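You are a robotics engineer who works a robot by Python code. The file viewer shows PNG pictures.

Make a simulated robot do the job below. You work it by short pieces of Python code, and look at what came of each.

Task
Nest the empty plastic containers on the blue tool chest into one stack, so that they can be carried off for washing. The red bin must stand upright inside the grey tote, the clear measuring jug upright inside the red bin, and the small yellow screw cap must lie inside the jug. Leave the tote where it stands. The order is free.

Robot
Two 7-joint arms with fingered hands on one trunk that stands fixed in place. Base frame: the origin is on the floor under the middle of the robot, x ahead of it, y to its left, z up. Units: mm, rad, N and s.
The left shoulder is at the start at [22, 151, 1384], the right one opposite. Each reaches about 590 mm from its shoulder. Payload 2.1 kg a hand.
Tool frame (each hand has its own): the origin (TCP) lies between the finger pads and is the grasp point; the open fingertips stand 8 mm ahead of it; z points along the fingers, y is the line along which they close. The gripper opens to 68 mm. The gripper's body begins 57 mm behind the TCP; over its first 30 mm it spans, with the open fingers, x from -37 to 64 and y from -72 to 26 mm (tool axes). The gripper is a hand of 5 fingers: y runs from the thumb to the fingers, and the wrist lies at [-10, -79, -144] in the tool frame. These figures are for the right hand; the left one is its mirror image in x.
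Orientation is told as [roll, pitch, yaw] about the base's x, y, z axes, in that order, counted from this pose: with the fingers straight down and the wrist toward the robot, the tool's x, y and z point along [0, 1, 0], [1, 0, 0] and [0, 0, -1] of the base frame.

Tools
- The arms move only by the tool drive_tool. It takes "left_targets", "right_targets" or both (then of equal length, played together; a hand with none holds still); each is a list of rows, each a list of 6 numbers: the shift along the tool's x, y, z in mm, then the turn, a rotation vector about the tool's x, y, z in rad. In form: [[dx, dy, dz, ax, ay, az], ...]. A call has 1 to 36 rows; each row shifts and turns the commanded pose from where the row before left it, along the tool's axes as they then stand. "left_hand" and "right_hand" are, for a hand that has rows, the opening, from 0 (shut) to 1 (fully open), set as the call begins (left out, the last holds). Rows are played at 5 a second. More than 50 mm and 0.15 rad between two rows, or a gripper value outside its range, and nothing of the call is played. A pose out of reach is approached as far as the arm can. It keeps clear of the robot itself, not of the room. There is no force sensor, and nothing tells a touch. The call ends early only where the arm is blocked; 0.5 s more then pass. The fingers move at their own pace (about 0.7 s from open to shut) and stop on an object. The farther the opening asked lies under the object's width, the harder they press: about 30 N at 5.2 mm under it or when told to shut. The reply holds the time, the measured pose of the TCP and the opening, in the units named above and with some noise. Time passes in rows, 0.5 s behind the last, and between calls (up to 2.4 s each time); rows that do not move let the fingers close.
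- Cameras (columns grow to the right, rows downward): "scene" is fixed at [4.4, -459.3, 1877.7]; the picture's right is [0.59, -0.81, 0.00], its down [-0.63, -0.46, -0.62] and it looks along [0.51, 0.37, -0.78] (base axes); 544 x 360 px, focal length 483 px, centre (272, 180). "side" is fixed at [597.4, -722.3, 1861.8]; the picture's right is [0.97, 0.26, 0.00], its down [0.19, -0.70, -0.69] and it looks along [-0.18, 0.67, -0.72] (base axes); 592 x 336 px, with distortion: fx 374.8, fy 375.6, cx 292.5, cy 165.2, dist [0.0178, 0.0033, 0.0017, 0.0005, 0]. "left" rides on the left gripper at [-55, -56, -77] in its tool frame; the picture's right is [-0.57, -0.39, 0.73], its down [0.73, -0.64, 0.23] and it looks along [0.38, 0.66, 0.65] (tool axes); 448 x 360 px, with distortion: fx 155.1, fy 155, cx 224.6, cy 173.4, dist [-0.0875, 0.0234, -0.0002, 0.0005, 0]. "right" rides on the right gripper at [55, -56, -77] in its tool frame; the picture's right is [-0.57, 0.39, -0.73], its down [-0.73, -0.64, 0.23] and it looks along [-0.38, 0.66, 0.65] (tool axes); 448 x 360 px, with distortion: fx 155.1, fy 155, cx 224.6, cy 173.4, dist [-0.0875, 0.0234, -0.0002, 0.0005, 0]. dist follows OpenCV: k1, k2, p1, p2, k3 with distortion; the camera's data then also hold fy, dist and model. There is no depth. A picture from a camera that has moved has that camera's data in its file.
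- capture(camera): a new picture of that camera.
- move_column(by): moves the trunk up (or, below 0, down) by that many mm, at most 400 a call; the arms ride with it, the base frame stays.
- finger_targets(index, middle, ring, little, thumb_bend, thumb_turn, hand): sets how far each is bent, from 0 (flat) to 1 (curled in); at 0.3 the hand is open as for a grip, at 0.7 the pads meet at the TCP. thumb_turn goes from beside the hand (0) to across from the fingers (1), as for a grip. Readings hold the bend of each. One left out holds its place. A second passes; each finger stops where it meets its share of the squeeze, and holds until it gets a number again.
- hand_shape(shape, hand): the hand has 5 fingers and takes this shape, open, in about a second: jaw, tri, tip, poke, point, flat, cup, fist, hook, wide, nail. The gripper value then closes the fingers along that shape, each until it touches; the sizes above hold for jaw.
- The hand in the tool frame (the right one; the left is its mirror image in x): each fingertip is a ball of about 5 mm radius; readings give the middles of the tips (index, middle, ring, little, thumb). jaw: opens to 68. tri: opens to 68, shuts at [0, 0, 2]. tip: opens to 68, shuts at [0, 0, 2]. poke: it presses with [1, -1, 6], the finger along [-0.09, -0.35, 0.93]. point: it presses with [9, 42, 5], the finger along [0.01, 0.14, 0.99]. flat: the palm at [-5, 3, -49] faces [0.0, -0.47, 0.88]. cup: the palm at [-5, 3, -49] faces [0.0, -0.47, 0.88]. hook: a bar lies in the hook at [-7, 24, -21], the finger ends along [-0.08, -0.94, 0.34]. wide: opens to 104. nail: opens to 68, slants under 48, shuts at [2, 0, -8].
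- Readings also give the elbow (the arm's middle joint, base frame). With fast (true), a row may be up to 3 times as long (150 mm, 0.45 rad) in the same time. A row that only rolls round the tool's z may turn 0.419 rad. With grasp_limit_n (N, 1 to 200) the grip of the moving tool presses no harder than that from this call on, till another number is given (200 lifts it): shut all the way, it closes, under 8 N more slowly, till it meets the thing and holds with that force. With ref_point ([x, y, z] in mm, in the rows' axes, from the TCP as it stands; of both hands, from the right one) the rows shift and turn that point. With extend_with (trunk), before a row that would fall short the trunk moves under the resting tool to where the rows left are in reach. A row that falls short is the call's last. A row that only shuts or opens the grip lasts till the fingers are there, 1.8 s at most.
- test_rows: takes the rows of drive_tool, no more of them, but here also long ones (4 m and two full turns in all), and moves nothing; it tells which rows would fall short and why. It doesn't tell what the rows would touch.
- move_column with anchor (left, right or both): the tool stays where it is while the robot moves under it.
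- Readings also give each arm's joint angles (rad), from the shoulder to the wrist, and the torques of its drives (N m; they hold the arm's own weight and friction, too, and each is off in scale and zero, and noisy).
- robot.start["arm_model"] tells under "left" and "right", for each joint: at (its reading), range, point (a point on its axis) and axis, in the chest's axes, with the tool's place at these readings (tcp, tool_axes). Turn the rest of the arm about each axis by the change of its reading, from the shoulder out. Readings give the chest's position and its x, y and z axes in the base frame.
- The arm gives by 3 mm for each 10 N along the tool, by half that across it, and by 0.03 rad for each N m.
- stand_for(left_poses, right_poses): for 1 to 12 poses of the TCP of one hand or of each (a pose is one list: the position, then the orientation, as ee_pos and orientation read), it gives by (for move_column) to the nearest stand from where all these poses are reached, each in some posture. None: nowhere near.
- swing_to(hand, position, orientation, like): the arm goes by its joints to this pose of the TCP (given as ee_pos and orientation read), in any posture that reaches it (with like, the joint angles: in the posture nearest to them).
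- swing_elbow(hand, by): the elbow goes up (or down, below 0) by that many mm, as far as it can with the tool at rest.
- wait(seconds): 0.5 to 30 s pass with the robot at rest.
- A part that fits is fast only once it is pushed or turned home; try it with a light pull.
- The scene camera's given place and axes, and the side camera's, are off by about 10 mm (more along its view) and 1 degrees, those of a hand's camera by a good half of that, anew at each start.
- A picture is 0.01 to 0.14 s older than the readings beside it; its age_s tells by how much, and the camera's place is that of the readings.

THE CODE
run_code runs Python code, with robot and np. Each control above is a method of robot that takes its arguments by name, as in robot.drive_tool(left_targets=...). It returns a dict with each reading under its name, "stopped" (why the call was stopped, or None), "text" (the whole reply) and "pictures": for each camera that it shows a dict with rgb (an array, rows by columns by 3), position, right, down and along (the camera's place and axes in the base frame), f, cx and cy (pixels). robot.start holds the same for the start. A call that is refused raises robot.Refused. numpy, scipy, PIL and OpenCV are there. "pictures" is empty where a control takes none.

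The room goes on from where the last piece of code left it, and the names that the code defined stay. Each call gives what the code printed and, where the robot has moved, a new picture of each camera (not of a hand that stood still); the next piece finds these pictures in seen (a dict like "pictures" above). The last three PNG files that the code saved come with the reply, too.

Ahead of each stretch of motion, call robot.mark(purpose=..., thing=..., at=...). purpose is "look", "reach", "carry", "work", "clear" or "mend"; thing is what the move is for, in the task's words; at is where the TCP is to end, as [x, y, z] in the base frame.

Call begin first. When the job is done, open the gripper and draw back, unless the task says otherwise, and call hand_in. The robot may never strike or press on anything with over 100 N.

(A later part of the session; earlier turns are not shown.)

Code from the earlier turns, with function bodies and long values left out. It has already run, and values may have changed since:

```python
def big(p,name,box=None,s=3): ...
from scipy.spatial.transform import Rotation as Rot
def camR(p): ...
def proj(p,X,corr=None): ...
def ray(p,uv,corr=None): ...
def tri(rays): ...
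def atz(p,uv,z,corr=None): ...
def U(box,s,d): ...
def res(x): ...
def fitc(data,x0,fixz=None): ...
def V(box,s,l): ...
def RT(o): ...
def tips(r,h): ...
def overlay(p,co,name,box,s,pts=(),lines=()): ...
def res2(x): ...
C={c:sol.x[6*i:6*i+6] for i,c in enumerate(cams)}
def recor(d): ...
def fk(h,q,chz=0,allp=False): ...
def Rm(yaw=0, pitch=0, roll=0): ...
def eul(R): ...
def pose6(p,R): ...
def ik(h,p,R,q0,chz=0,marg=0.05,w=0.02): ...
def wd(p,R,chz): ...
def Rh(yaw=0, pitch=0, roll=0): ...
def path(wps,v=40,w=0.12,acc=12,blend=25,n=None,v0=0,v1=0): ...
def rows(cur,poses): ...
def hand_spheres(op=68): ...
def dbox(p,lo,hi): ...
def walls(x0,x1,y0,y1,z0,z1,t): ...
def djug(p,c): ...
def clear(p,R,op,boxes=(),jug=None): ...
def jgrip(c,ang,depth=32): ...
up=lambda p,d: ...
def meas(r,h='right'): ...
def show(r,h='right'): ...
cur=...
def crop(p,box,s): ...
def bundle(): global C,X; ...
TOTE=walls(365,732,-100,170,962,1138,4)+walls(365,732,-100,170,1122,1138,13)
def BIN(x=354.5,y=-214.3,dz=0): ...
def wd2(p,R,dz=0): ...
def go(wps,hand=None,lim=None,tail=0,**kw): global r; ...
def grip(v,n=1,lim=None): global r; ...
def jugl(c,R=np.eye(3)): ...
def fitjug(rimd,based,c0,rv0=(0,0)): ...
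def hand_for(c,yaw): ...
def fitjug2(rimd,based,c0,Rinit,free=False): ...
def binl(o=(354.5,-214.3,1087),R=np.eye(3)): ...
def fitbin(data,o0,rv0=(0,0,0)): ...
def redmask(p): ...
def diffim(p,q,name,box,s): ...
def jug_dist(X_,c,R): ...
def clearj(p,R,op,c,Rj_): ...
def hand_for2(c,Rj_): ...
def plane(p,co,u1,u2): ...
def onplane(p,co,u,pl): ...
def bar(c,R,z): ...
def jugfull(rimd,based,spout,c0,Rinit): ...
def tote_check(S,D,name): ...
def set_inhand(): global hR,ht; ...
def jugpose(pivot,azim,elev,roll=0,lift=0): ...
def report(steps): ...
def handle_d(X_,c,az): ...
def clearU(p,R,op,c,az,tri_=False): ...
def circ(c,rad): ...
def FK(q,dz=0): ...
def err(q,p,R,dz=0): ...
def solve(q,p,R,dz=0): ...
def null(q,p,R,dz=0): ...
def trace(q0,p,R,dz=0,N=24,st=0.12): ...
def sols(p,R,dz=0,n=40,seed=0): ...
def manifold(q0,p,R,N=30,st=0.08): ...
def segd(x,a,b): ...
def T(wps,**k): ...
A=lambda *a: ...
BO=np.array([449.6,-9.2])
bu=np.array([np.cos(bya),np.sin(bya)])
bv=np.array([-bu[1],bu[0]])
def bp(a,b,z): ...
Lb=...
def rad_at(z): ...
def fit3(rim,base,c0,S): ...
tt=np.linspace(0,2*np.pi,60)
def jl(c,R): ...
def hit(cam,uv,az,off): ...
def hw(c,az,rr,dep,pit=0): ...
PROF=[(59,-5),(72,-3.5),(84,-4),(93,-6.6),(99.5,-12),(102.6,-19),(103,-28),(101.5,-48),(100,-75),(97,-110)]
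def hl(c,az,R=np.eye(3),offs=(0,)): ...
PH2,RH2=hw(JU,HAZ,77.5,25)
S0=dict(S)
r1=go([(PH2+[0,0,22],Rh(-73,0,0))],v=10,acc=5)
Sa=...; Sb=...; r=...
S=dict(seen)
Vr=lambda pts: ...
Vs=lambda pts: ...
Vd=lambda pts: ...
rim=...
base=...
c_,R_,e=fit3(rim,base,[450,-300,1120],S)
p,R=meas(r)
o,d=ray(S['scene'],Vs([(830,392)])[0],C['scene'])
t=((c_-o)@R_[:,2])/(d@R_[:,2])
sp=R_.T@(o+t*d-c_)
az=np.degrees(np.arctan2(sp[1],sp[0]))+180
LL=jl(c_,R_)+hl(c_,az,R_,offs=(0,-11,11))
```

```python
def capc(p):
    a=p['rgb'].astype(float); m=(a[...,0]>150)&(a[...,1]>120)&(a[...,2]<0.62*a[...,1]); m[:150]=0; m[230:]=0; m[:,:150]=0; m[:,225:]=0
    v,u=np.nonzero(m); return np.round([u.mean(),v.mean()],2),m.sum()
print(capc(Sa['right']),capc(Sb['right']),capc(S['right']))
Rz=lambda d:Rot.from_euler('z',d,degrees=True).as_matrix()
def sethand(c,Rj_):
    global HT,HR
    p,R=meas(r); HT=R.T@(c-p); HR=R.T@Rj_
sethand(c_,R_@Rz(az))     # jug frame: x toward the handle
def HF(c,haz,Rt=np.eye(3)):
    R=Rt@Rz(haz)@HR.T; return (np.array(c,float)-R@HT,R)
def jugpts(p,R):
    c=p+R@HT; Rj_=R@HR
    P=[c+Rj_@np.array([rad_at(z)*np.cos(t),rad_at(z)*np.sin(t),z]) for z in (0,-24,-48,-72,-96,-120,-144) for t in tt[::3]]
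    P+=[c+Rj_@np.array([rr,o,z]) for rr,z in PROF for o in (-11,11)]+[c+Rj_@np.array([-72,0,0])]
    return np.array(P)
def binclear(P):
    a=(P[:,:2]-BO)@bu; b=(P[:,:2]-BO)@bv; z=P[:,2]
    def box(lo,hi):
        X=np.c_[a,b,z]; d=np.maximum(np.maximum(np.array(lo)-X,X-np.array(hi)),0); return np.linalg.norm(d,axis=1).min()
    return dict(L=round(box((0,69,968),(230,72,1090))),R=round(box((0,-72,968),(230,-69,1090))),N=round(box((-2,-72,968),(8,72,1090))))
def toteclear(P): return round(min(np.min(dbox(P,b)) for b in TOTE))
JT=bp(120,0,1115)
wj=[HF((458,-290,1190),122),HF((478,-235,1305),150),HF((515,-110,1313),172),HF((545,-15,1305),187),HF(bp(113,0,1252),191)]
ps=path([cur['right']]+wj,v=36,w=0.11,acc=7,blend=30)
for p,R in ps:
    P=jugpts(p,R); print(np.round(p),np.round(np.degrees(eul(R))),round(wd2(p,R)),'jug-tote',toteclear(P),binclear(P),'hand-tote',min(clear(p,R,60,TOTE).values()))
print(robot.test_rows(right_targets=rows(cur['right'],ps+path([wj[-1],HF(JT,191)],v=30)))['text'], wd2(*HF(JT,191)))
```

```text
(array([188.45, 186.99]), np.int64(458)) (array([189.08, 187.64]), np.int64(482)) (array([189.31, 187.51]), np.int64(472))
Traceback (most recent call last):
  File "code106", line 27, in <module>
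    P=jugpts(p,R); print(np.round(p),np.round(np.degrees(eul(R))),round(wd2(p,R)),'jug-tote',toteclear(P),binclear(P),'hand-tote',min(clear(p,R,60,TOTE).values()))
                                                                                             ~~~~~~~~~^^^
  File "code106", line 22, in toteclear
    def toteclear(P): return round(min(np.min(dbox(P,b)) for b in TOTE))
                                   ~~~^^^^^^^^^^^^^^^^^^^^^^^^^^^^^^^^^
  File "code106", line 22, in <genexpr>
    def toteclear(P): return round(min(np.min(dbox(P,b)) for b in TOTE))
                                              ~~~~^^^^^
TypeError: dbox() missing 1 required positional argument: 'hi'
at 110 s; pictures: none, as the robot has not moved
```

```python
print(TOTE)
def toteclear(P):
    o=[]
    for lo,hi in TOTE:
        d=np.maximum(np.maximum(np.array(lo)-P,P-np.array(hi)),0); o.append(np.linalg.norm(d,axis=1).min())
    return round(min(o))
for p,R in ps:
    P=jugpts(p,R); print(np.round(p),np.round(np.degrees(eul(R))),round(wd2(p,R)),'jug-tote',toteclear(P),binclear(P),'hand-tote',min(clear(p,R,60,TOTE).values()))
print(robot.test_rows(right_targets=rows(cur['right'],ps+path([wj[-1],HF(JT,191)],v=30)))['text'], wd2(*HF(JT,191)))
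```

```text
[((361, -104, 962), (365, 174, 1138)), ((732, -104, 962), (736, 174, 1138)), ((365, -104, 962), (732, -100, 1138)), ((365, 170, 962), (732, 174, 1138)), ((352, -113, 1122), (365, 183, 1138)), ((732, -113, 1122), (745, 183, 1138)), ((365, -113, 1122), (732, -100, 1138)), ((365, 170, 1122), (732, 183, 1138))]
[ 426. -228. 1106.] [  1.  -0. -72.] 362 jug-tote 85 {'L': 257, 'R': 123, 'N': 122} hand-tote 45
[ 426. -228. 1115.] [  2.  -1. -71.] 357 jug-tote 84 {'L': 258, 'R': 124, 'N': 124} hand-tote 53
[ 425. -228. 1129.] [  4.  -1. -69.] 349 jug-tote 84 {'L': 259, 'R': 126, 'N': 125} hand-tote 65
[ 424. -227. 1148.] [  7.  -3. -66.] 340 jug-tote 84 {'L': 260, 'R': 127, 'N': 126} hand-tote 77
[ 423. -224. 1174.] [  9.  -4. -61.] 332 jug-tote 84 {'L': 260, 'R': 127, 'N': 126} hand-tote 81
[ 422. -217. 1200.] [  9.  -4. -55.] 332 jug-tote 79 {'L': 256, 'R': 125, 'N': 124} hand-tote 90
[ 420. -211. 1226.] [  9.  -4. -48.] 335 jug-tote 75 {'L': 255, 'R': 129, 'N': 128} hand-tote 105
[ 419. -204. 1251.] [  9.  -4. -42.] 341 jug-tote 75 {'L': 256, 'R': 128, 'N': 128} hand-tote 123
[ 419. -194. 1274.] [  9.  -4. -36.] 349 jug-tote 74 {'L': 255, 'R': 123, 'N': 123} hand-tote 139
[ 424. -172. 1283.] [  9.  -4. -30.] 356 jug-tote 50 {'L': 232, 'R': 108, 'N': 108} hand-tote 142
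[ 431. -144. 1285.] [  9.  -4. -23.] 363 jug-tote 28 {'L': 201, 'R': 88, 'N': 89} hand-tote 139
[ 439. -116. 1287.] [  9.  -4. -17.] 371 jug-tote 29 {'L': 171, 'R': 78, 'N': 80} hand-tote 140
[ 448.  -86. 1288.] [  9.  -4. -11.] 382 jug-tote 29 {'L': 140, 'R': 78, 'N': 78} hand-tote 142
[ 460.  -55. 1285.] [ 9. -4. -5.] 395 jug-tote 27 {'L': 109, 'R': 75, 'N': 77} hand-tote 143
[ 471.  -27. 1278.] [ 9. -4.  1.] 407 jug-tote 33 {'L': 82, 'R': 68, 'N': 75} hand-tote 145
[ 480.  -14. 1259.] [ 9. -4.  4.] 411 jug-tote 44 {'L': 58, 'R': 50, 'N': 66} hand-tote 135
[ 485.   -9. 1243.] [ 9. -4.  5.] 411 jug-tote 50 {'L': 41, 'R': 36, 'N': 60} hand-tote 124
[ 489.   -6. 1232.] [ 9. -4.  6.] 411 jug-tote 53 {'L': 31, 'R': 29, 'N': 56} hand-tote 118
[ 490.   -5. 1228.] [ 9. -4.  6.] 411 jug-tote 54 {'L': 27, 'R': 27, 'N': 53} hand-tote 116
every row is in reach
right fingertips at the last pose, as now bent (base frame): [[519.0, 3.0, 1089.0], [519.0, -8.0, 1088.0], [552.0, -18.0, 1098.0], [547.0, -35.0, 1109.0], [467.0, -13.0, 1086.0]] 394.91745816261624
at 110 s; pictures: scene, side
```

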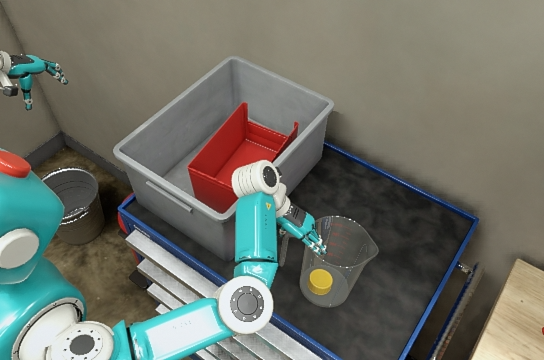

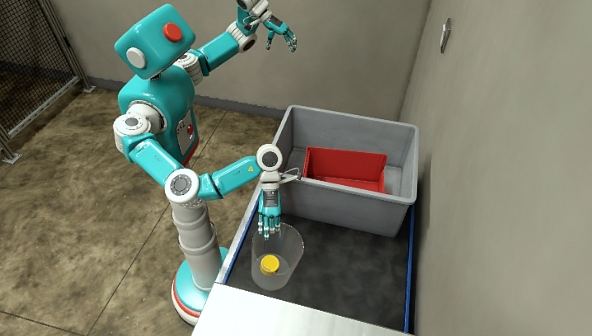

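```python
r1=go(wj,v=36,w=0.11,acc=7,blend=30)
if r1: r=r1; show(r)
```

```text
19 rows
t 114.8 stopped None pos [488.6, -3.8, 1227.1] ori [ 9.11 -3.84  5.9 ] open 39.1
 cmd [ 490.08   -4.63 1228.11] [ 9.1  -3.87  6.16] q [1.772, 0.075, -1.061, 0.794, 1.038, -1.367, 0.6] elbow [243.7, -143.9, 1278.1] chest [14.8, 1.7, 1230.9]
 tips [[3.9, 21.8, 5.1], [-7.2, 21.2, 4.3], [-18.6, 53.7, -5.5], [-34.4, 47.1, -20.3], [-6.6, -31.0, 2.4]] bend [0.47, 0.5, 0.15, 0.07, 0.35, 1.0] tau [7.51, 0.31, 1.76, 0.85, -0.16, 0.4, 0.02]
t 114.8 stopped None pos [488.6, -3.8, 1227.1] ori [ 9.11 -3.84  5.9 ] open 39.1
 cmd [ 490.08   -4.63 1228.11] [ 9.1  -3.87  6.16] q [1.772, 0.075, -1.061, 0.794, 1.038, -1.367, 0.6] elbow [243.7, -143.9, 1278.1] chest [14.8, 1.7, 1230.9]
 tips [[3.9, 21.8, 5.1], [-7.2, 21.2, 4.3], [-18.6, 53.7, -5.5], [-34.4, 47.1, -20.3], [-6.6, -31.0, 2.4]] bend [0.47, 0.5, 0.15, 0.07, 0.35, 1.0] tau [7.51, 0.31, 1.76, 0.85, -0.16, 0.4, 0.02]
at 115 s; pictures: scene, right, side
```

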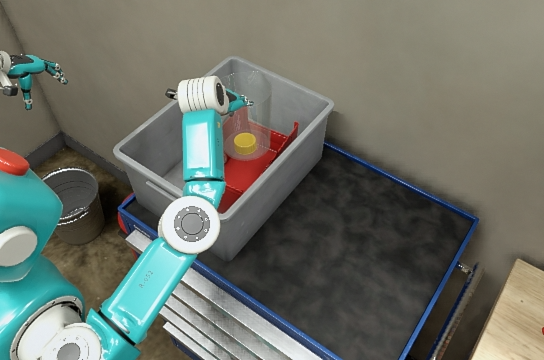

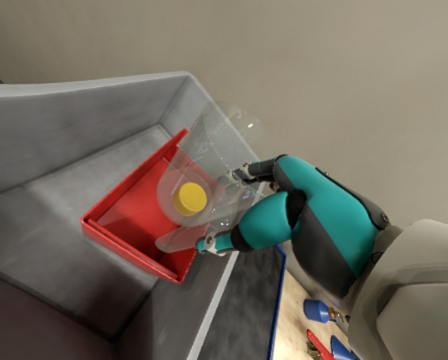

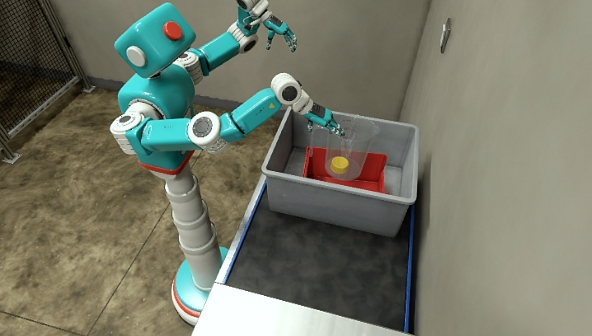

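```python
S=dict(seen); p,R=meas(r); c_=p+R@HT; Rj_=R@HR
LL=jl(c_,Rj_)+hl(c_,0,Rj_,offs=(0,))+Lb[:1]
overlay(S['right'],C['right'],'a.png',(70,85,290,295),5,pts=tips(r,'right'),lines=LL)
overlay(S['scene'],C['scene'],'b.png',(190,55,310,185),8,lines=LL)
overlay(S['side'],C['side'],'c.png',(295,100,400,200),9,lines=LL)
print(c_,Rj_[:,2])
```

```text
[ 560.26    5.66 1250.96] [ 0. -0.  1.]
at 115 s; pictures: a.png, b.png, c.png
```

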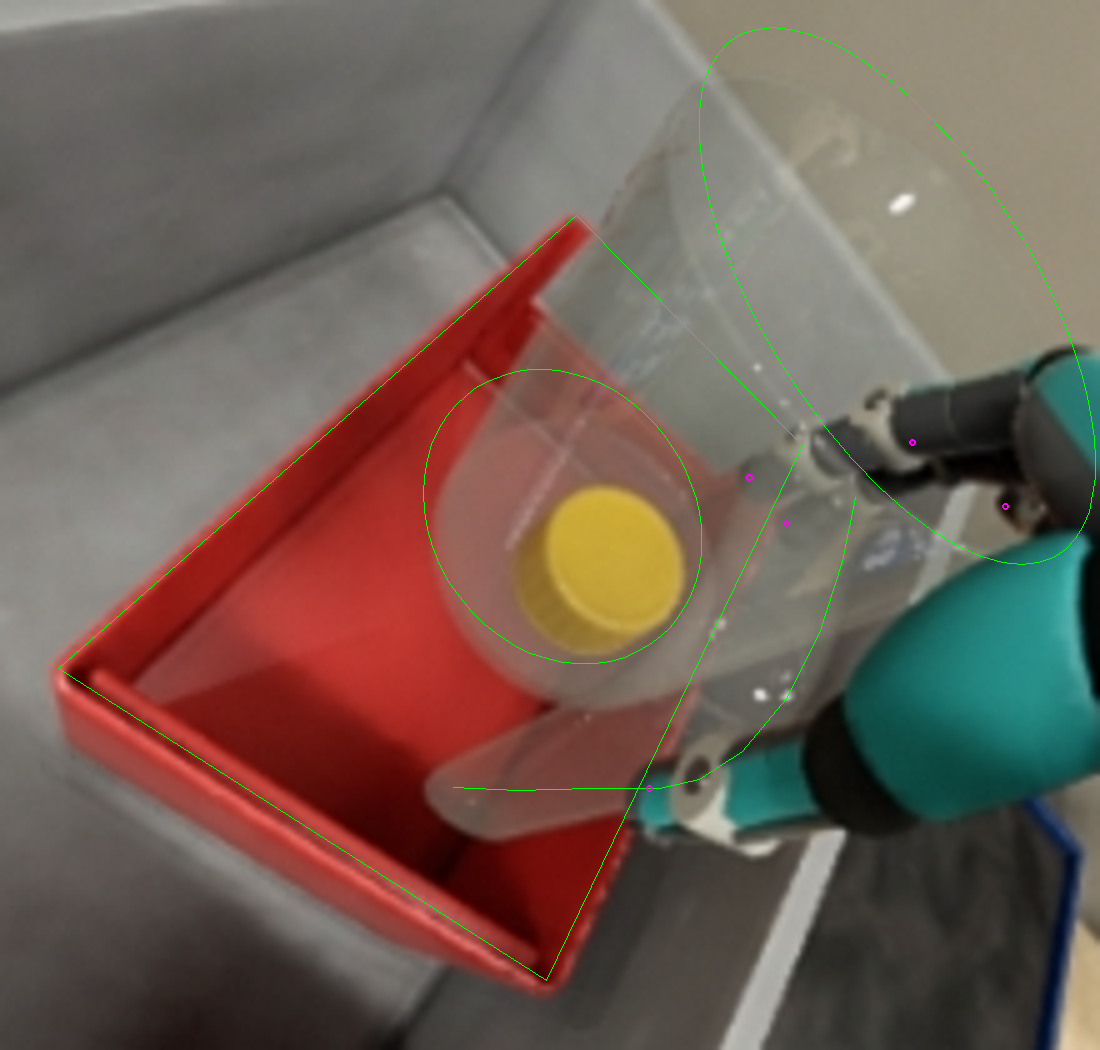

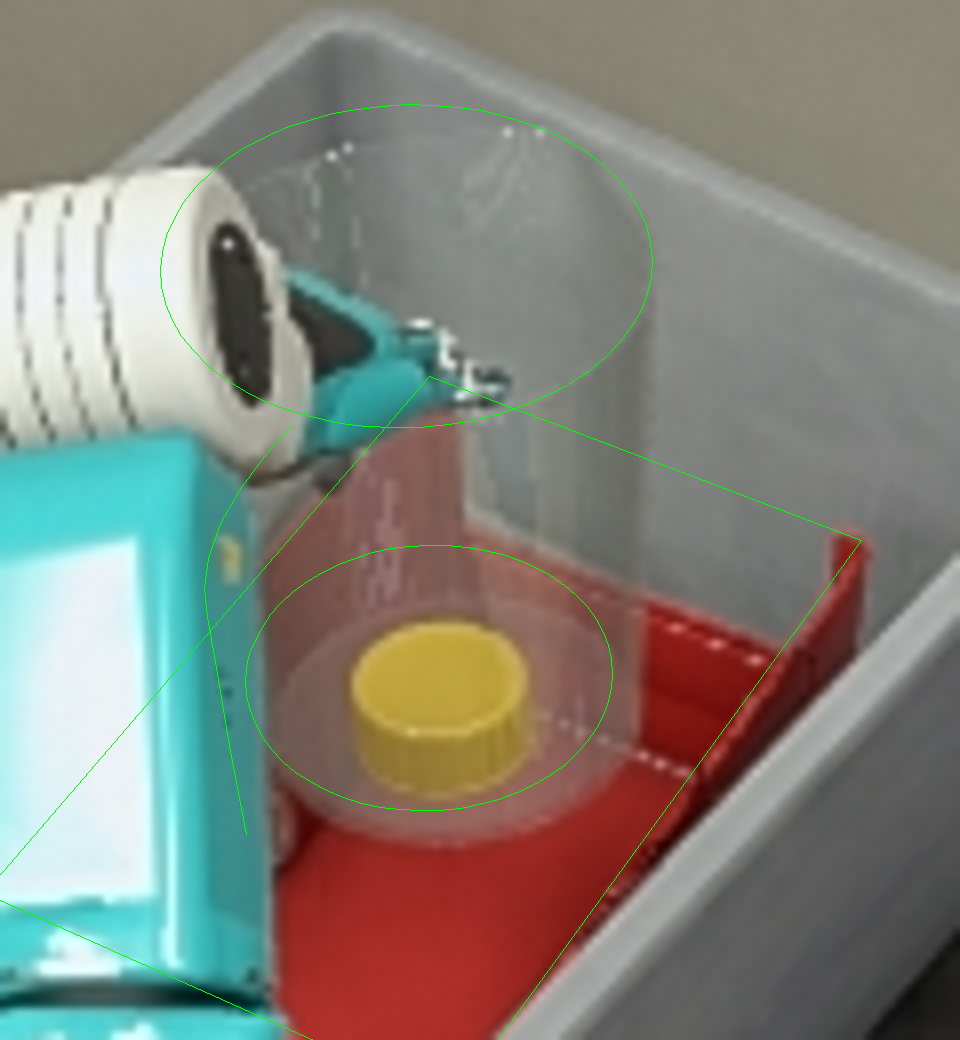

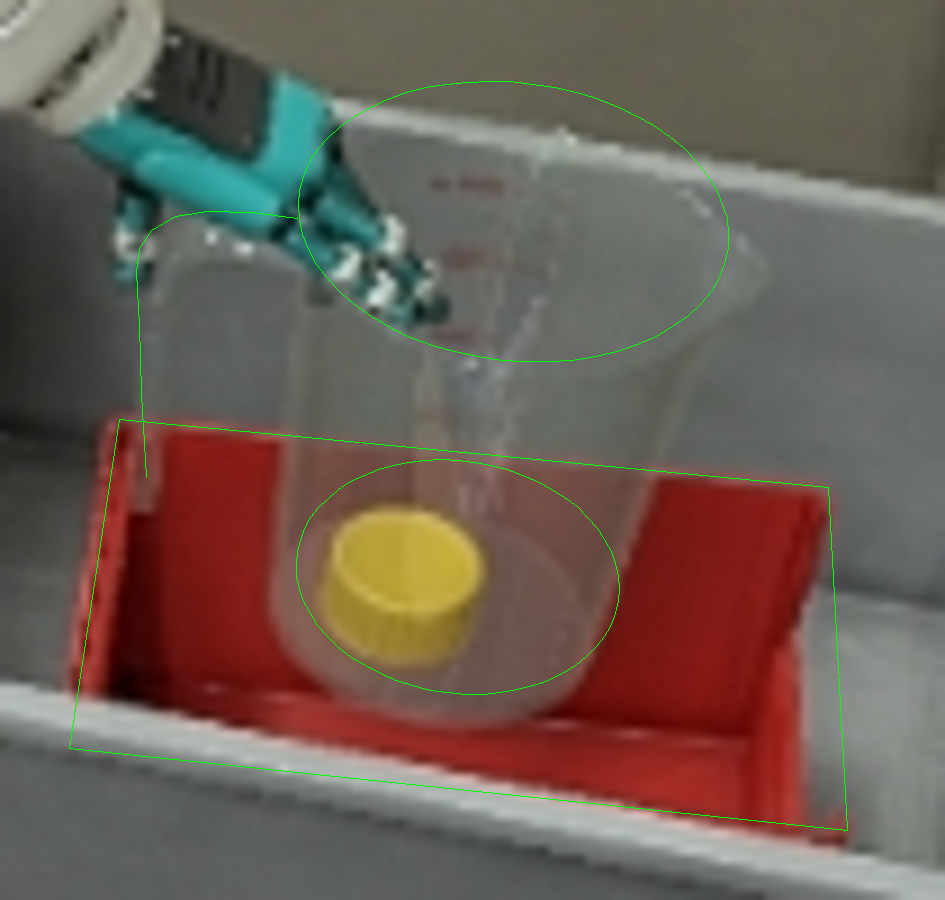

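```python
Vr=lambda pts:V((70,85,290,295),5,pts); Vs=lambda pts:V((190,55,310,185),8,pts); Vd=lambda pts:V((295,100,400,200),9,pts)
rim=[('scene',Vs([(250,190),(290,170),(332,155),(349,148),(420,133),(508,132),(540,132)][:5])),
     ('side',Vd([(565,135),(700,205),(470,362),(500,365)][:2])),
     ('right',Vr([(672,150),(675,200),(708,293),(757,368),(783,402),(803,430),(740,78),(800,82)]))]
base=[('scene',Vs([(275,720),(285,770),(330,815),(400,843),(460,846),(540,828),(610,785),(638,730),(610,660),(540,610),(440,590),(340,620)])),
      ('side',Vd([(270,610),(290,665),(340,705),(400,725),(460,729),(530,714),(580,680),(590,620),(560,570),(510,532)])),
      ('right',Vr([(435,560),(442,605),(480,660),(535,697),(590,708),(650,698),(712,600),(690,505),(640,455),(570,425),(500,435),(450,490)]))]
cN,RN,e=fit3(rim,base,c_+[0,0,-5],S)
print(np.round(cN,1),np.round(RN[:,2],3),'tilt',np.degrees(np.arccos(RN[2,2])),e)
print('base z range',jl(cN,RN)[1][:,2].min(),jl(cN,RN)[1][:,2].max(),'base centre',cN-144*RN[:,2])
print('in tool: centre',np.round(R.T@(cN-p),1),'axis',np.round(R.T@RN[:,2],3))
o,d=ray(S['side'],Vd([(768,268)])[0],C['side']); t=((cN-o)@RN[:,2])/(d@RN[:,2]); sp=RN.T@(o+t*d-cN); azN=np.degrees(np.arctan2(sp[1],sp[0]))+180; print('handle az by spout',azN,np.hypot(*sp[:2]))
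x=RN.T@(tips(r,'right')[4]-cN); azT=np.degrees(np.arctan2(x[1],x[0]))%360; print('thumb az',azT)
LL=jl(cN,RN)+hl(cN,azT,RN,offs=(0,-11,11))
overlay(S['right'],C['right'],'a.png',(70,85,290,295),5,pts=tips(r,'right'),lines=LL)
overlay(S['scene'],C['scene'],'b.png',(190,55,310,185),8,lines=LL)
overlay(S['side'],C['side'],'c.png',(295,100,400,200),9,lines=LL)
for tp in tips(r,'right'):
    x=RN.T@(tp-cN); a=np.radians(azT); print('tip r,lat,z',np.round([x[0]*np.cos(a)+x[1]*np.sin(a),-x[0]*np.sin(a)+x[1]*np.cos(a),x[2]],1))
pn=robot.capture(camera='right')['pictures']['right']; print(capc(S['right']),capc(pn))
```

```text
[ 560.6    4.3 1244.9] [0.04 0.09 1.  ] tilt 5.422666537099643 0.5437474355500396
base z range 1096.9144538315932 1106.2637490076677 base centre [ 554.64   -7.88 1101.59]
in tool: centre [  2.7  73.5 -12.7] axis [ 0.24  0.12 -0.96]
handle az by spout 187.66310617835552 71.38552427102437
thumb az 188.5656129021127
tip r,lat,z [ 49.   -8.  -22.9]
tip r,lat,z [ 50.    2.9 -24.8]
tip r,lat,z [ 19.2  18.  -14.3]
tip r,lat,z [28.  36.4 -4.5]
tip r,lat,z [102.    0.  -28.9]
(array([192.22, 197.25]), np.int64(685)) (array([192.3 , 197.06]), np.int64(673))
at 115 s; pictures: a.png, b.png, c.png
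```

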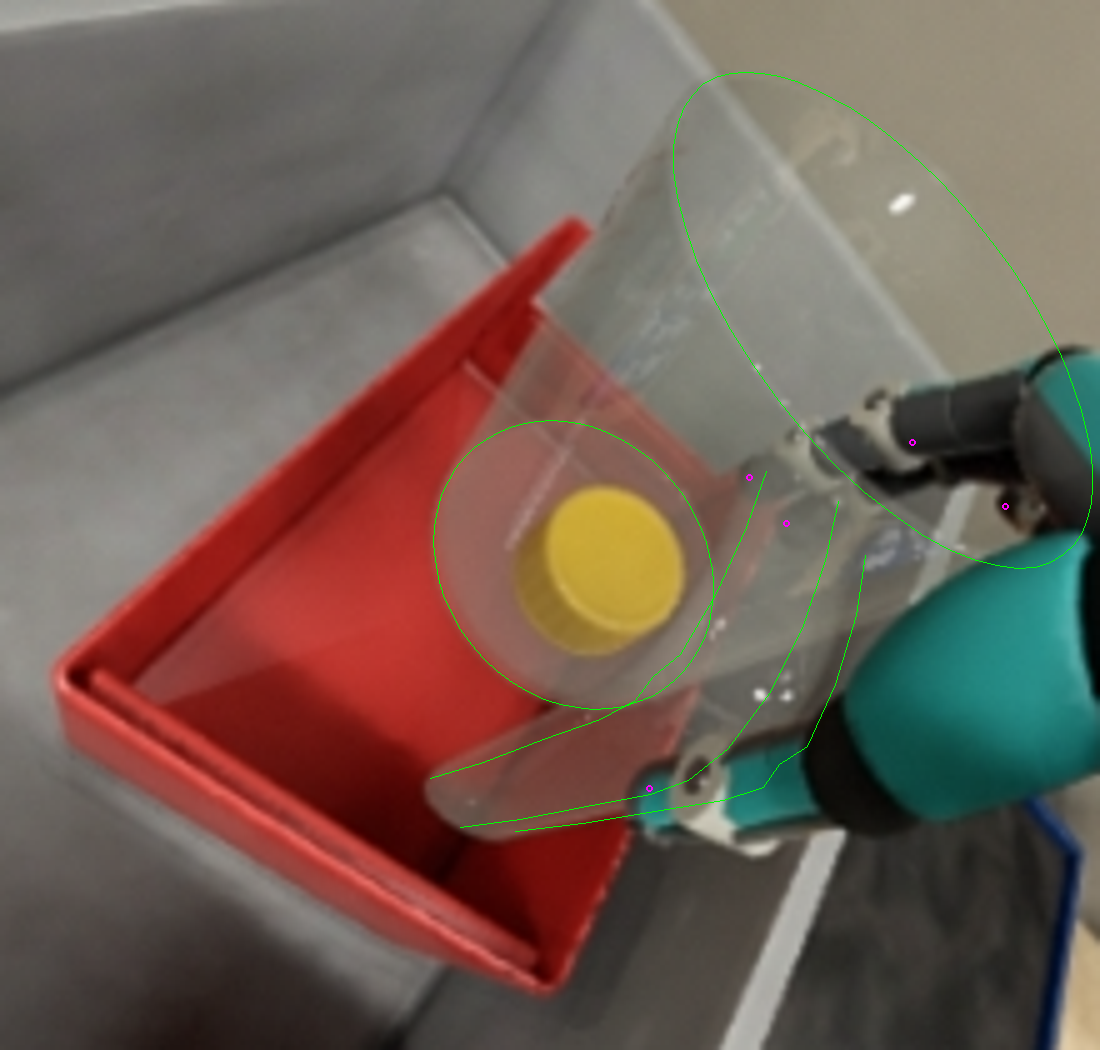

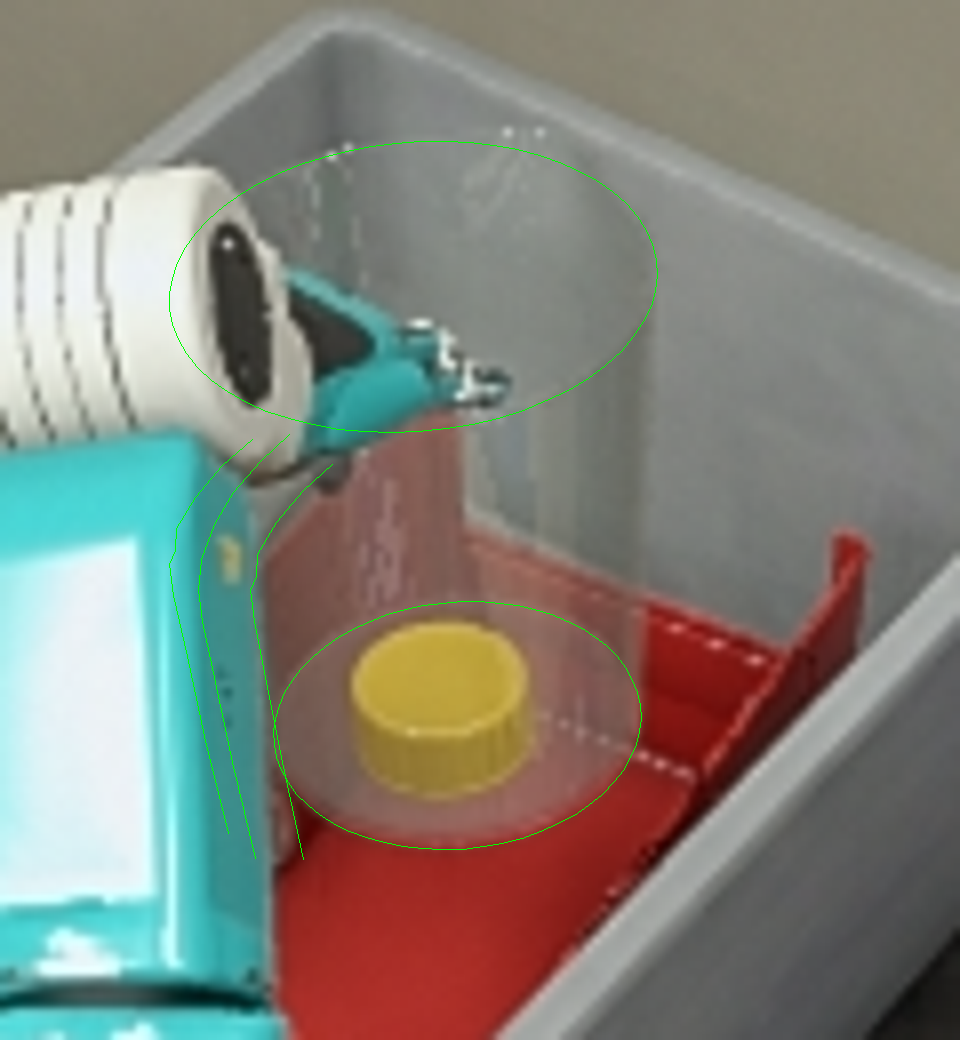

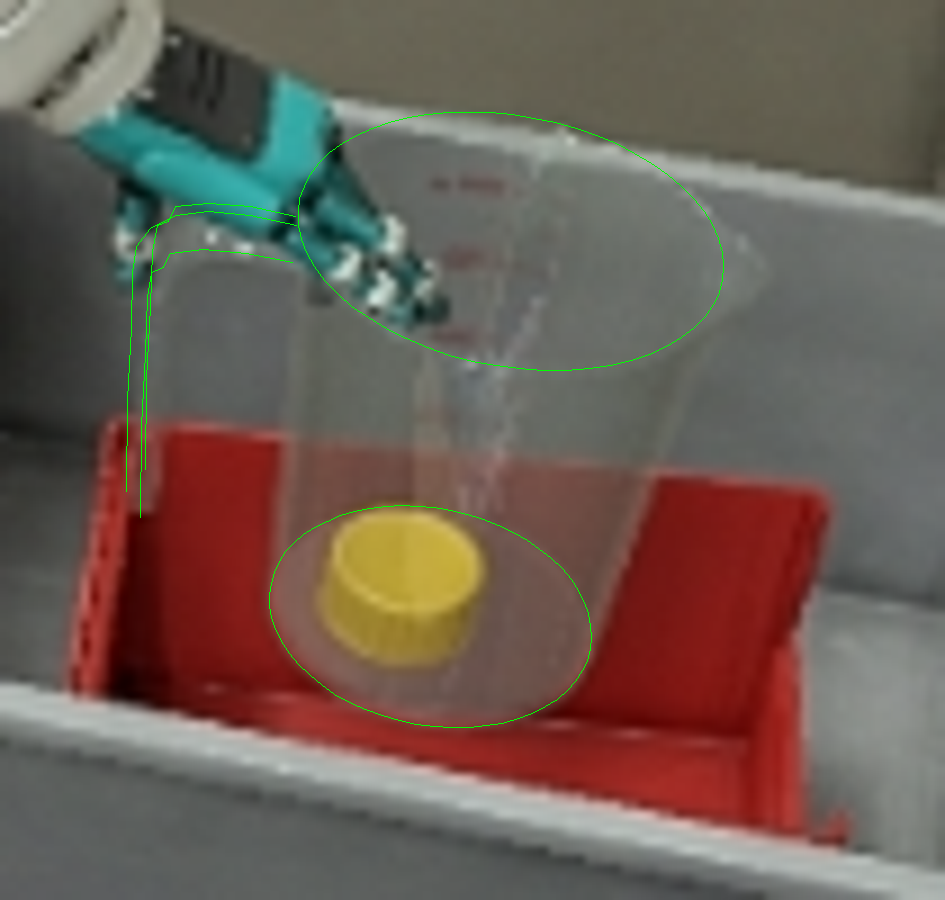

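```python
sethand(cN,RN@Rz(188.3))
ax=RN[:,2]
def HB(base,Rt): return HF(np.array(base)+144*Rt[:,2],188.3,Rt)
Rhalf=Rot.from_rotvec(0.75*Rot.from_matrix(RN).as_rotvec()).as_matrix()
wd_=[HB(bp(118,-3,1075),RN),HB(bp(128,-4,1020),RN),HB(bp(130,-3.5,978),Rhalf),HB(bp(130.5,-2.5,970.5),np.eye(3))]
ps=path([cur['right']]+wd_,v=20,w=0.04,acc=5,blend=15)
ok=True
for p,R in ps:
    P=jugpts(p,R); bc=binclear(P); ht=min(clear(p,R,60,TOTE).values())
    print(np.round(p),np.round(np.degrees(eul(R))),round(wd2(p,R)),'low',P[:,2].min().round(1),bc,'hand-tote',ht); ok&=min(bc.values())>=5 and ht>15
print(ok)
if ok:
    r1=go(wd_,v=20,w=0.04,acc=5,blend=15)
    if r1: r=r1; show(r)
```

```text
[ 491.   -4. 1226.] [ 9. -4.  6.] 412 low 1095.4 {'L': 32, 'R': 16, 'N': 48} hand-tote 115
[ 494.   -1. 1219.] [ 9. -4.  6.] 413 low 1088.7 {'L': 29, 'R': 12, 'N': 42} hand-tote 112
[ 498.    4. 1208.] [ 9. -4.  6.] 414 low 1077.6 {'L': 25, 'R': 14, 'N': 32} hand-tote 106
[ 503.    7. 1191.] [ 9. -4.  6.] 415 low 1061.2 {'L': 20, 'R': 16, 'N': 21} hand-tote 98
[ 506.    7. 1172.] [ 9. -4.  6.] 415 low 1041.9 {'L': 16, 'R': 16, 'N': 20} hand-tote 87
[ 510.    7. 1153.] [ 9. -4.  6.] 414 low 1022.5 {'L': 14, 'R': 16, 'N': 23} hand-tote 80
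[ 511.    7. 1133.] [ 9. -4.  6.] 413 low 1003.4 {'L': 14, 'R': 16, 'N': 24} hand-tote 73
[ 511.    6. 1113.] [10. -4.  6.] 410 low 984.6 {'L': 11, 'R': 16, 'N': 24} hand-tote 65
[ 510.    3. 1100.] [11. -5.  6.] 405 low 973.2 {'L': 11, 'R': 14, 'N': 22} hand-tote 55
[ 509.    0. 1096.] [13. -6.  6.] 401 low 971.6 {'L': 12, 'R': 11, 'N': 21} hand-tote 49
[ 508.   -1. 1094.] [13. -7.  6.] 399 low 970.8 {'L': 14, 'R': 10, 'N': 20} hand-tote 46
[ 508.   -2. 1093.] [14. -7.  5.] 398 low 970.5 {'L': 14, 'R': 9, 'N': 19} hand-tote 44
True
12 rows
t 118.1 stopped None pos [509.4, -1.4, 1094.9] ori [13.75 -6.59  5.56] open 39.0
 cmd [ 508.18   -1.57 1093.07] [13.74 -6.69  5.48] q [1.419, 0.183, -1.18, 0.96, 0.918, -0.997, 0.742] elbow [245.7, -168.8, 1197.5] chest [14.7, 1.5, 1230.6]
 tips [[3.9, 21.8, 5.1], [-7.2, 21.2, 4.3], [-18.6, 53.7, -5.5], [-34.4, 47.1, -20.3], [-6.6, -31.0, 2.4]] bend [0.47, 0.5, 0.15, 0.07, 0.35, 1.0] tau [7.96, -0.65, 2.0, 0.73, -0.12, 0.42, -0.01]
t 118.1 stopped None pos [509.4, -1.4, 1094.9] ori [13.75 -6.59  5.56] open 39.0
 cmd [ 508.18   -1.57 1093.07] [13.74 -6.69  5.48] q [1.419, 0.183, -1.18, 0.96, 0.918, -0.997, 0.742] elbow [245.7, -168.8, 1197.5] chest [14.7, 1.5, 1230.6]
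 tips [[3.9, 21.8, 5.1], [-7.2, 21.2, 4.3], [-18.6, 53.7, -5.5], [-34.4, 47.1, -20.3], [-6.6, -31.0, 2.4]] bend [0.47, 0.5, 0.15, 0.07, 0.35, 1.0] tau [7.96, -0.65, 2.0, 0.73, -0.12, 0.42, -0.01]
at 118 s; pictures: scene, right, side
```

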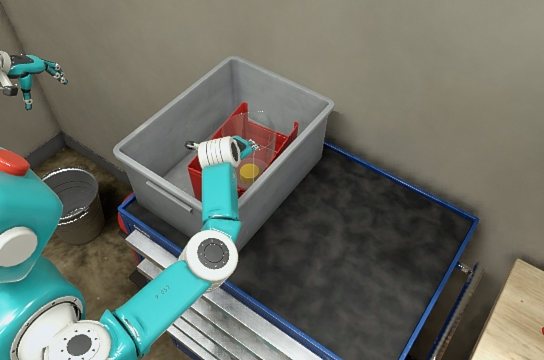

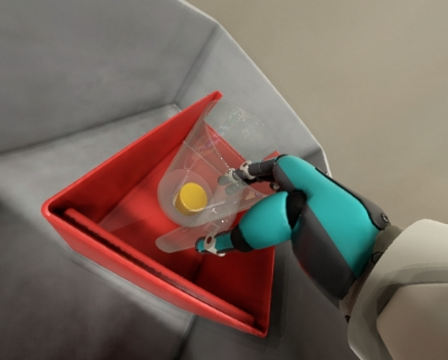

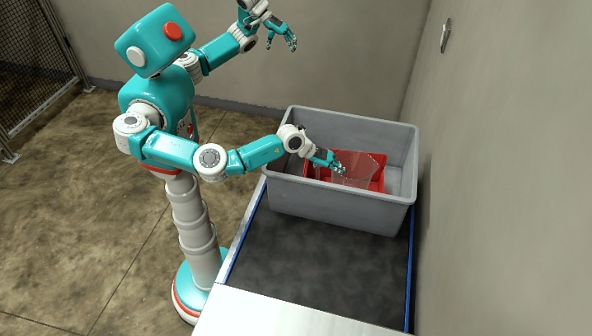

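```python
S=dict(seen); p,R=meas(r); c_=p+R@HT; Rj_=R@HR
LL=jl(c_,Rj_)+hl(c_,0,Rj_,offs=(0,))+Lb[:1]
overlay(S['right'],C['right'],'a.png',(30,80,300,345),4,pts=tips(r,'right'),lines=LL)
overlay(S['scene'],C['scene'],'b.png',(180,90,310,220),7,lines=LL)
overlay(S['side'],C['side'],'c.png',(295,130,400,210),9,lines=LL)
print(c_,Rj_[:,2],capc(S['right']))
for tp in tips(r,'right'): print(np.round([(tp[:2]-BO)@bu,(tp[:2]-BO)@bv,tp[2]],1))
```

```text
[ 580.61    5.18 1116.21] [0. 0. 1.] (array([192.62, 196.06]), np.int64(613))
[  82.6    4.5 1093.4]
[  81.9   -6.5 1091.5]
[ 112.9  -20.8 1102. ]
[ 104.6  -39.5 1111.8]
[  29.8   -4.8 1087.5]
at 118 s; pictures: a.png, b.png, c.png
```

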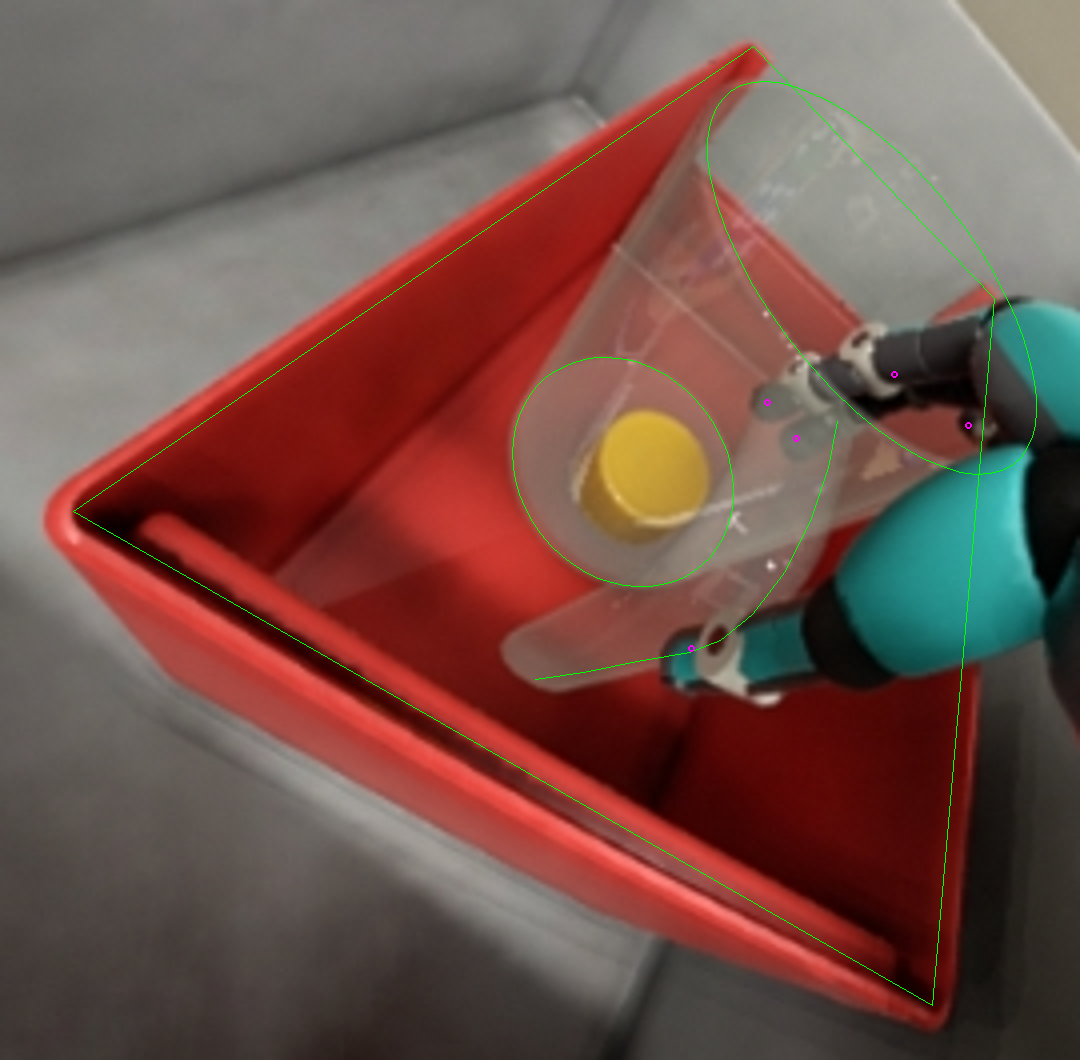

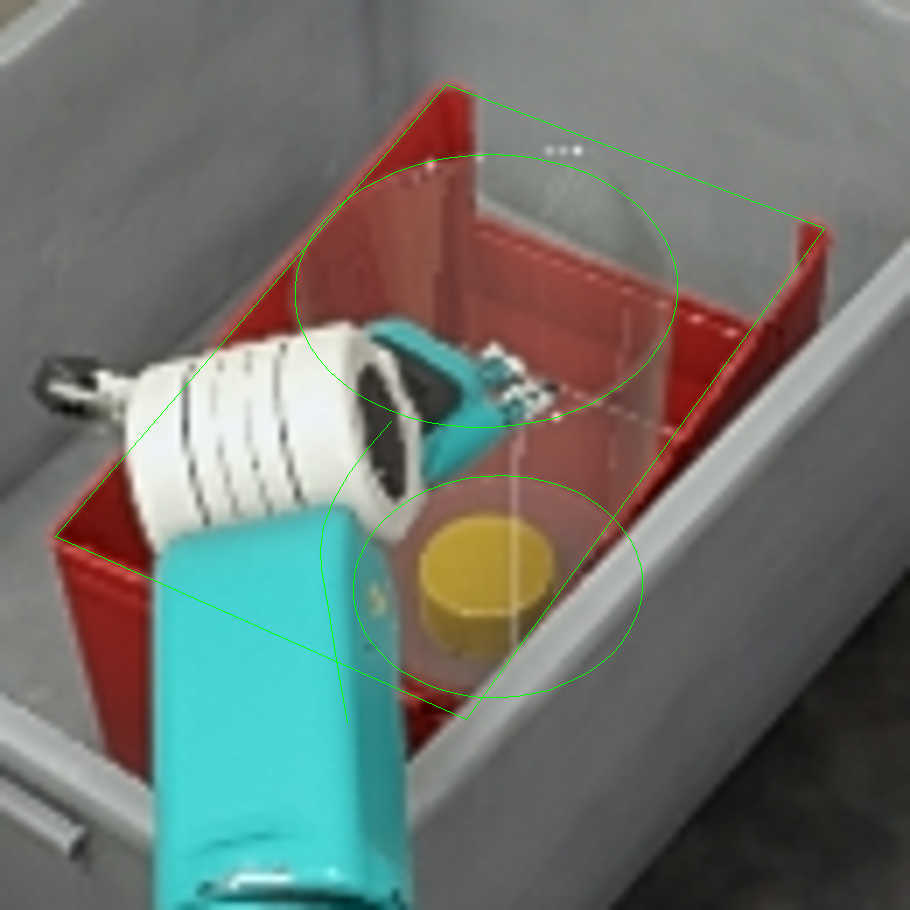

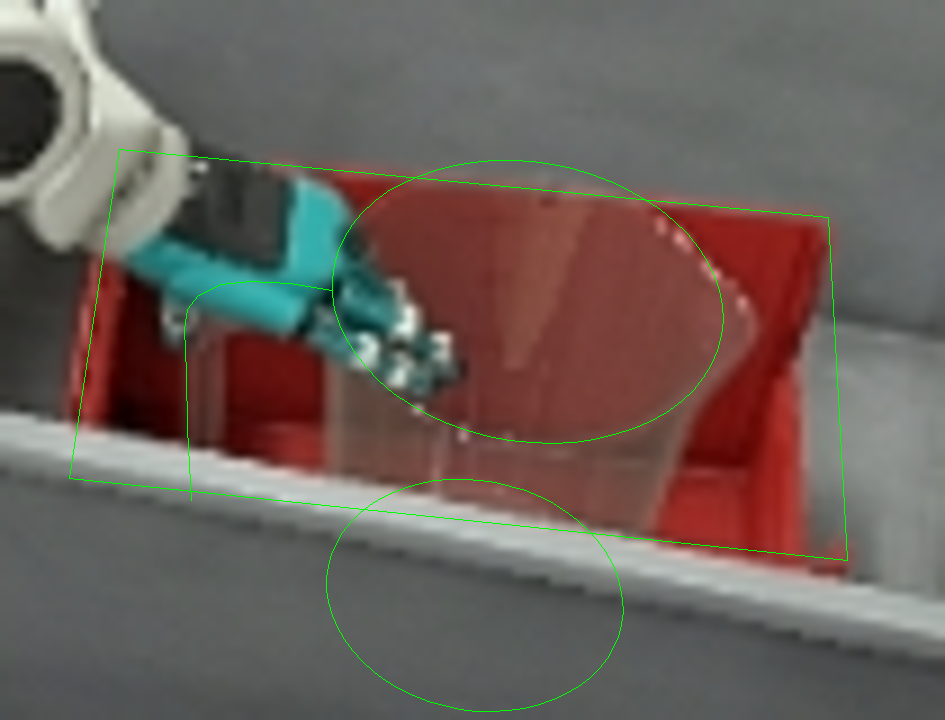

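```python
PK=np.array([335.,-215,1250])
robot.mark(purpose='clear',thing='clear measuring jug',at=[float(v) for v in PK])
p0_,R0_=cur['right']
wr=[(p0_+[-1,-2,45],R0_),(p0_+[-22,-14,105],Rh(4,8,9)),(PK,Rh(-5,8,0))]
ps=path([cur['right']]+wr,v=42,w=0.1,acc=9,blend=25)
print([(round(wd2(p,R)),min(clear(p,R,68,TOTE).values())) for p,R in ps])
r=grip(1.0,n=1,lim=200); show(r)
if r['right_opening']>58:
    r1=go(wr,v=42,w=0.1,acc=9,blend=25)
    if r1: r=r1; show(r)
```

```text
[(398, 46), (398, 52), (397, 60), (393, 68), (384, 81), (361, 76), (338, 68), (316, 71), (298, 82), (284, 100), (275, 119), (270, 135), (267, 145), (266, 148)]
t 119.6 stopped None pos [509.1, -1.7, 1093.9] ori [13.64 -6.82  5.61] open 65.2
 cmd [ 508.18   -1.57 1093.07] [13.74 -6.69  5.48] q [1.421, 0.183, -1.18, 0.962, 0.916, -0.995, 0.74] elbow [245.7, -168.8, 1197.5] chest [14.5, 1.6, 1230.6]
 tips [[3.5, 38.6, 2.4], [-6.9, 39.3, 2.1], [-19.5, 39.1, -0.7], [-27.9, 37.0, -12.4], [0.4, -39.1, 0.9]] bend [0.3, 0.3, 0.3, 0.31, 0.3, 0.98] tau [6.7, -0.29, 1.57, 0.63, 0.04, 0.07, 0.01]
t 119.6 stopped None pos [509.1, -1.7, 1093.9] ori [13.64 -6.82  5.61] open 65.2
 cmd [ 508.18   -1.57 1093.07] [13.74 -6.69  5.48] q [1.421, 0.183, -1.18, 0.962, 0.916, -0.995, 0.74] elbow [245.7, -168.8, 1197.5] chest [14.5, 1.6, 1230.6]
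 tips [[3.5, 38.6, 2.4], [-6.9, 39.3, 2.1], [-19.5, 39.1, -0.7], [-27.9, 37.0, -12.4], [0.4, -39.1, 0.9]] bend [0.3, 0.3, 0.3, 0.31, 0.3, 0.98] tau [6.7, -0.29, 1.57, 0.63, 0.04, 0.07, 0.01]
14 rows
t 123.6 stopped None pos [336.4, -215.4, 1251.3] ori [ 0.23 -7.85 -4.64] open 65.4
 cmd [ 335. -215. 1250.] [-0. -8. -5.] q [1.651, 1.141, -0.859, 2.053, 1.283, -1.754, 0.841] elbow [135.3, -340.1, 1256.7] chest [12.8, 0.6, 1234.3]
 tips [[3.5, 38.6, 2.4], [-6.9, 39.3, 2.1], [-19.5, 39.1, -0.7], [-29.1, 38.1, -13.1], [0.4, -39.1, 0.9]] bend [0.3, 0.3, 0.3, 0.3, 0.31, 0.98] tau [3.97, -0.38, 1.68, -0.34, -0.2, 0.17, 0.04]
t 123.6 stopped None pos [336.4, -215.4, 1251.3] ori [ 0.23 -7.85 -4.64] open 65.4
 cmd [ 335. -215. 1250.] [-0. -8. -5.] q [1.651, 1.141, -0.859, 2.053, 1.283, -1.754, 0.841] elbow [135.3, -340.1, 1256.7] chest [12.8, 0.6, 1234.3]
 tips [[3.5, 38.6, 2.4], [-6.9, 39.3, 2.1], [-19.5, 39.1, -0.7], [-29.1, 38.1, -13.1], [0.4, -39.1, 0.9]] bend [0.3, 0.3, 0.3, 0.3, 0.31, 0.98] tau [3.97, -0.38, 1.68, -0.34, -0.2, 0.17, 0.04]
at 124 s; pictures: scene, right, side
```

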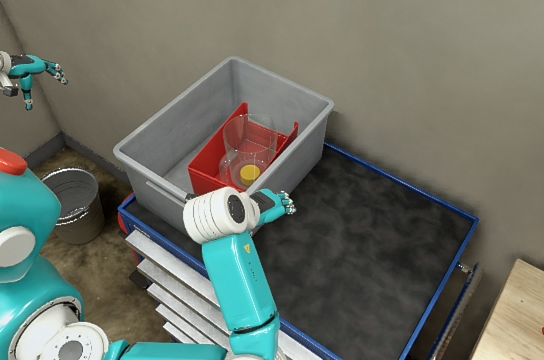

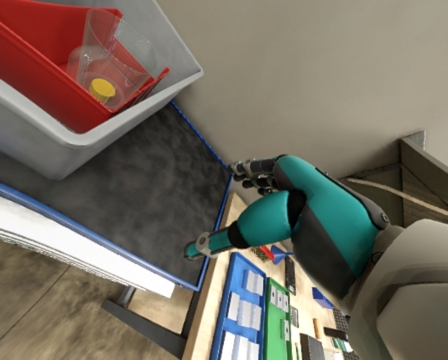

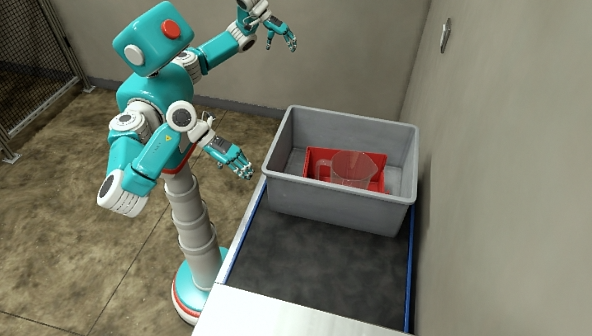

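```python
S=dict(seen); S['left']=robot.capture(camera='left')['pictures']['left']
cF=np.array([580.3,5,1114.]); LL=jl(cF,np.eye(3))+hl(cF,188.3)+Lb[:1]
from PIL import Image
overlay(S['scene'],C['scene'],'s1.png',(180,90,310,220),6,lines=LL)
overlay(S['side'],C['side'],'s2.png',(295,125,400,230),7,lines=LL)
a=Image.open('s1.png'); b=Image.open('s2.png').resize((780,780)); im=Image.new('RGB',(1560,780)); im.paste(a,(0,0)); im.paste(b,(780,0)); im.save('a.png')
overlay(S['right'],C['right'],'s1.png',(30,0,200,150),5,lines=LL)
big(S['left'],'s2.png',(260,0,448,150),5)
a=Image.open('s1.png'); b=Image.open('s2.png'); im=Image.new('RGB',(a.width+b.width,750)); im.paste(a,(0,0)); im.paste(b,(a.width,0)); im.save('b.png')
s0=robot.start['pictures']['scene']['rgb']; s1=S['scene']['rgb']
Image.fromarray(np.concatenate([s0,s1,(s0//2+s1//2)],1)).save('c.png')
```

```text
at 124 s; pictures: s2.png, b.png, c.png
```

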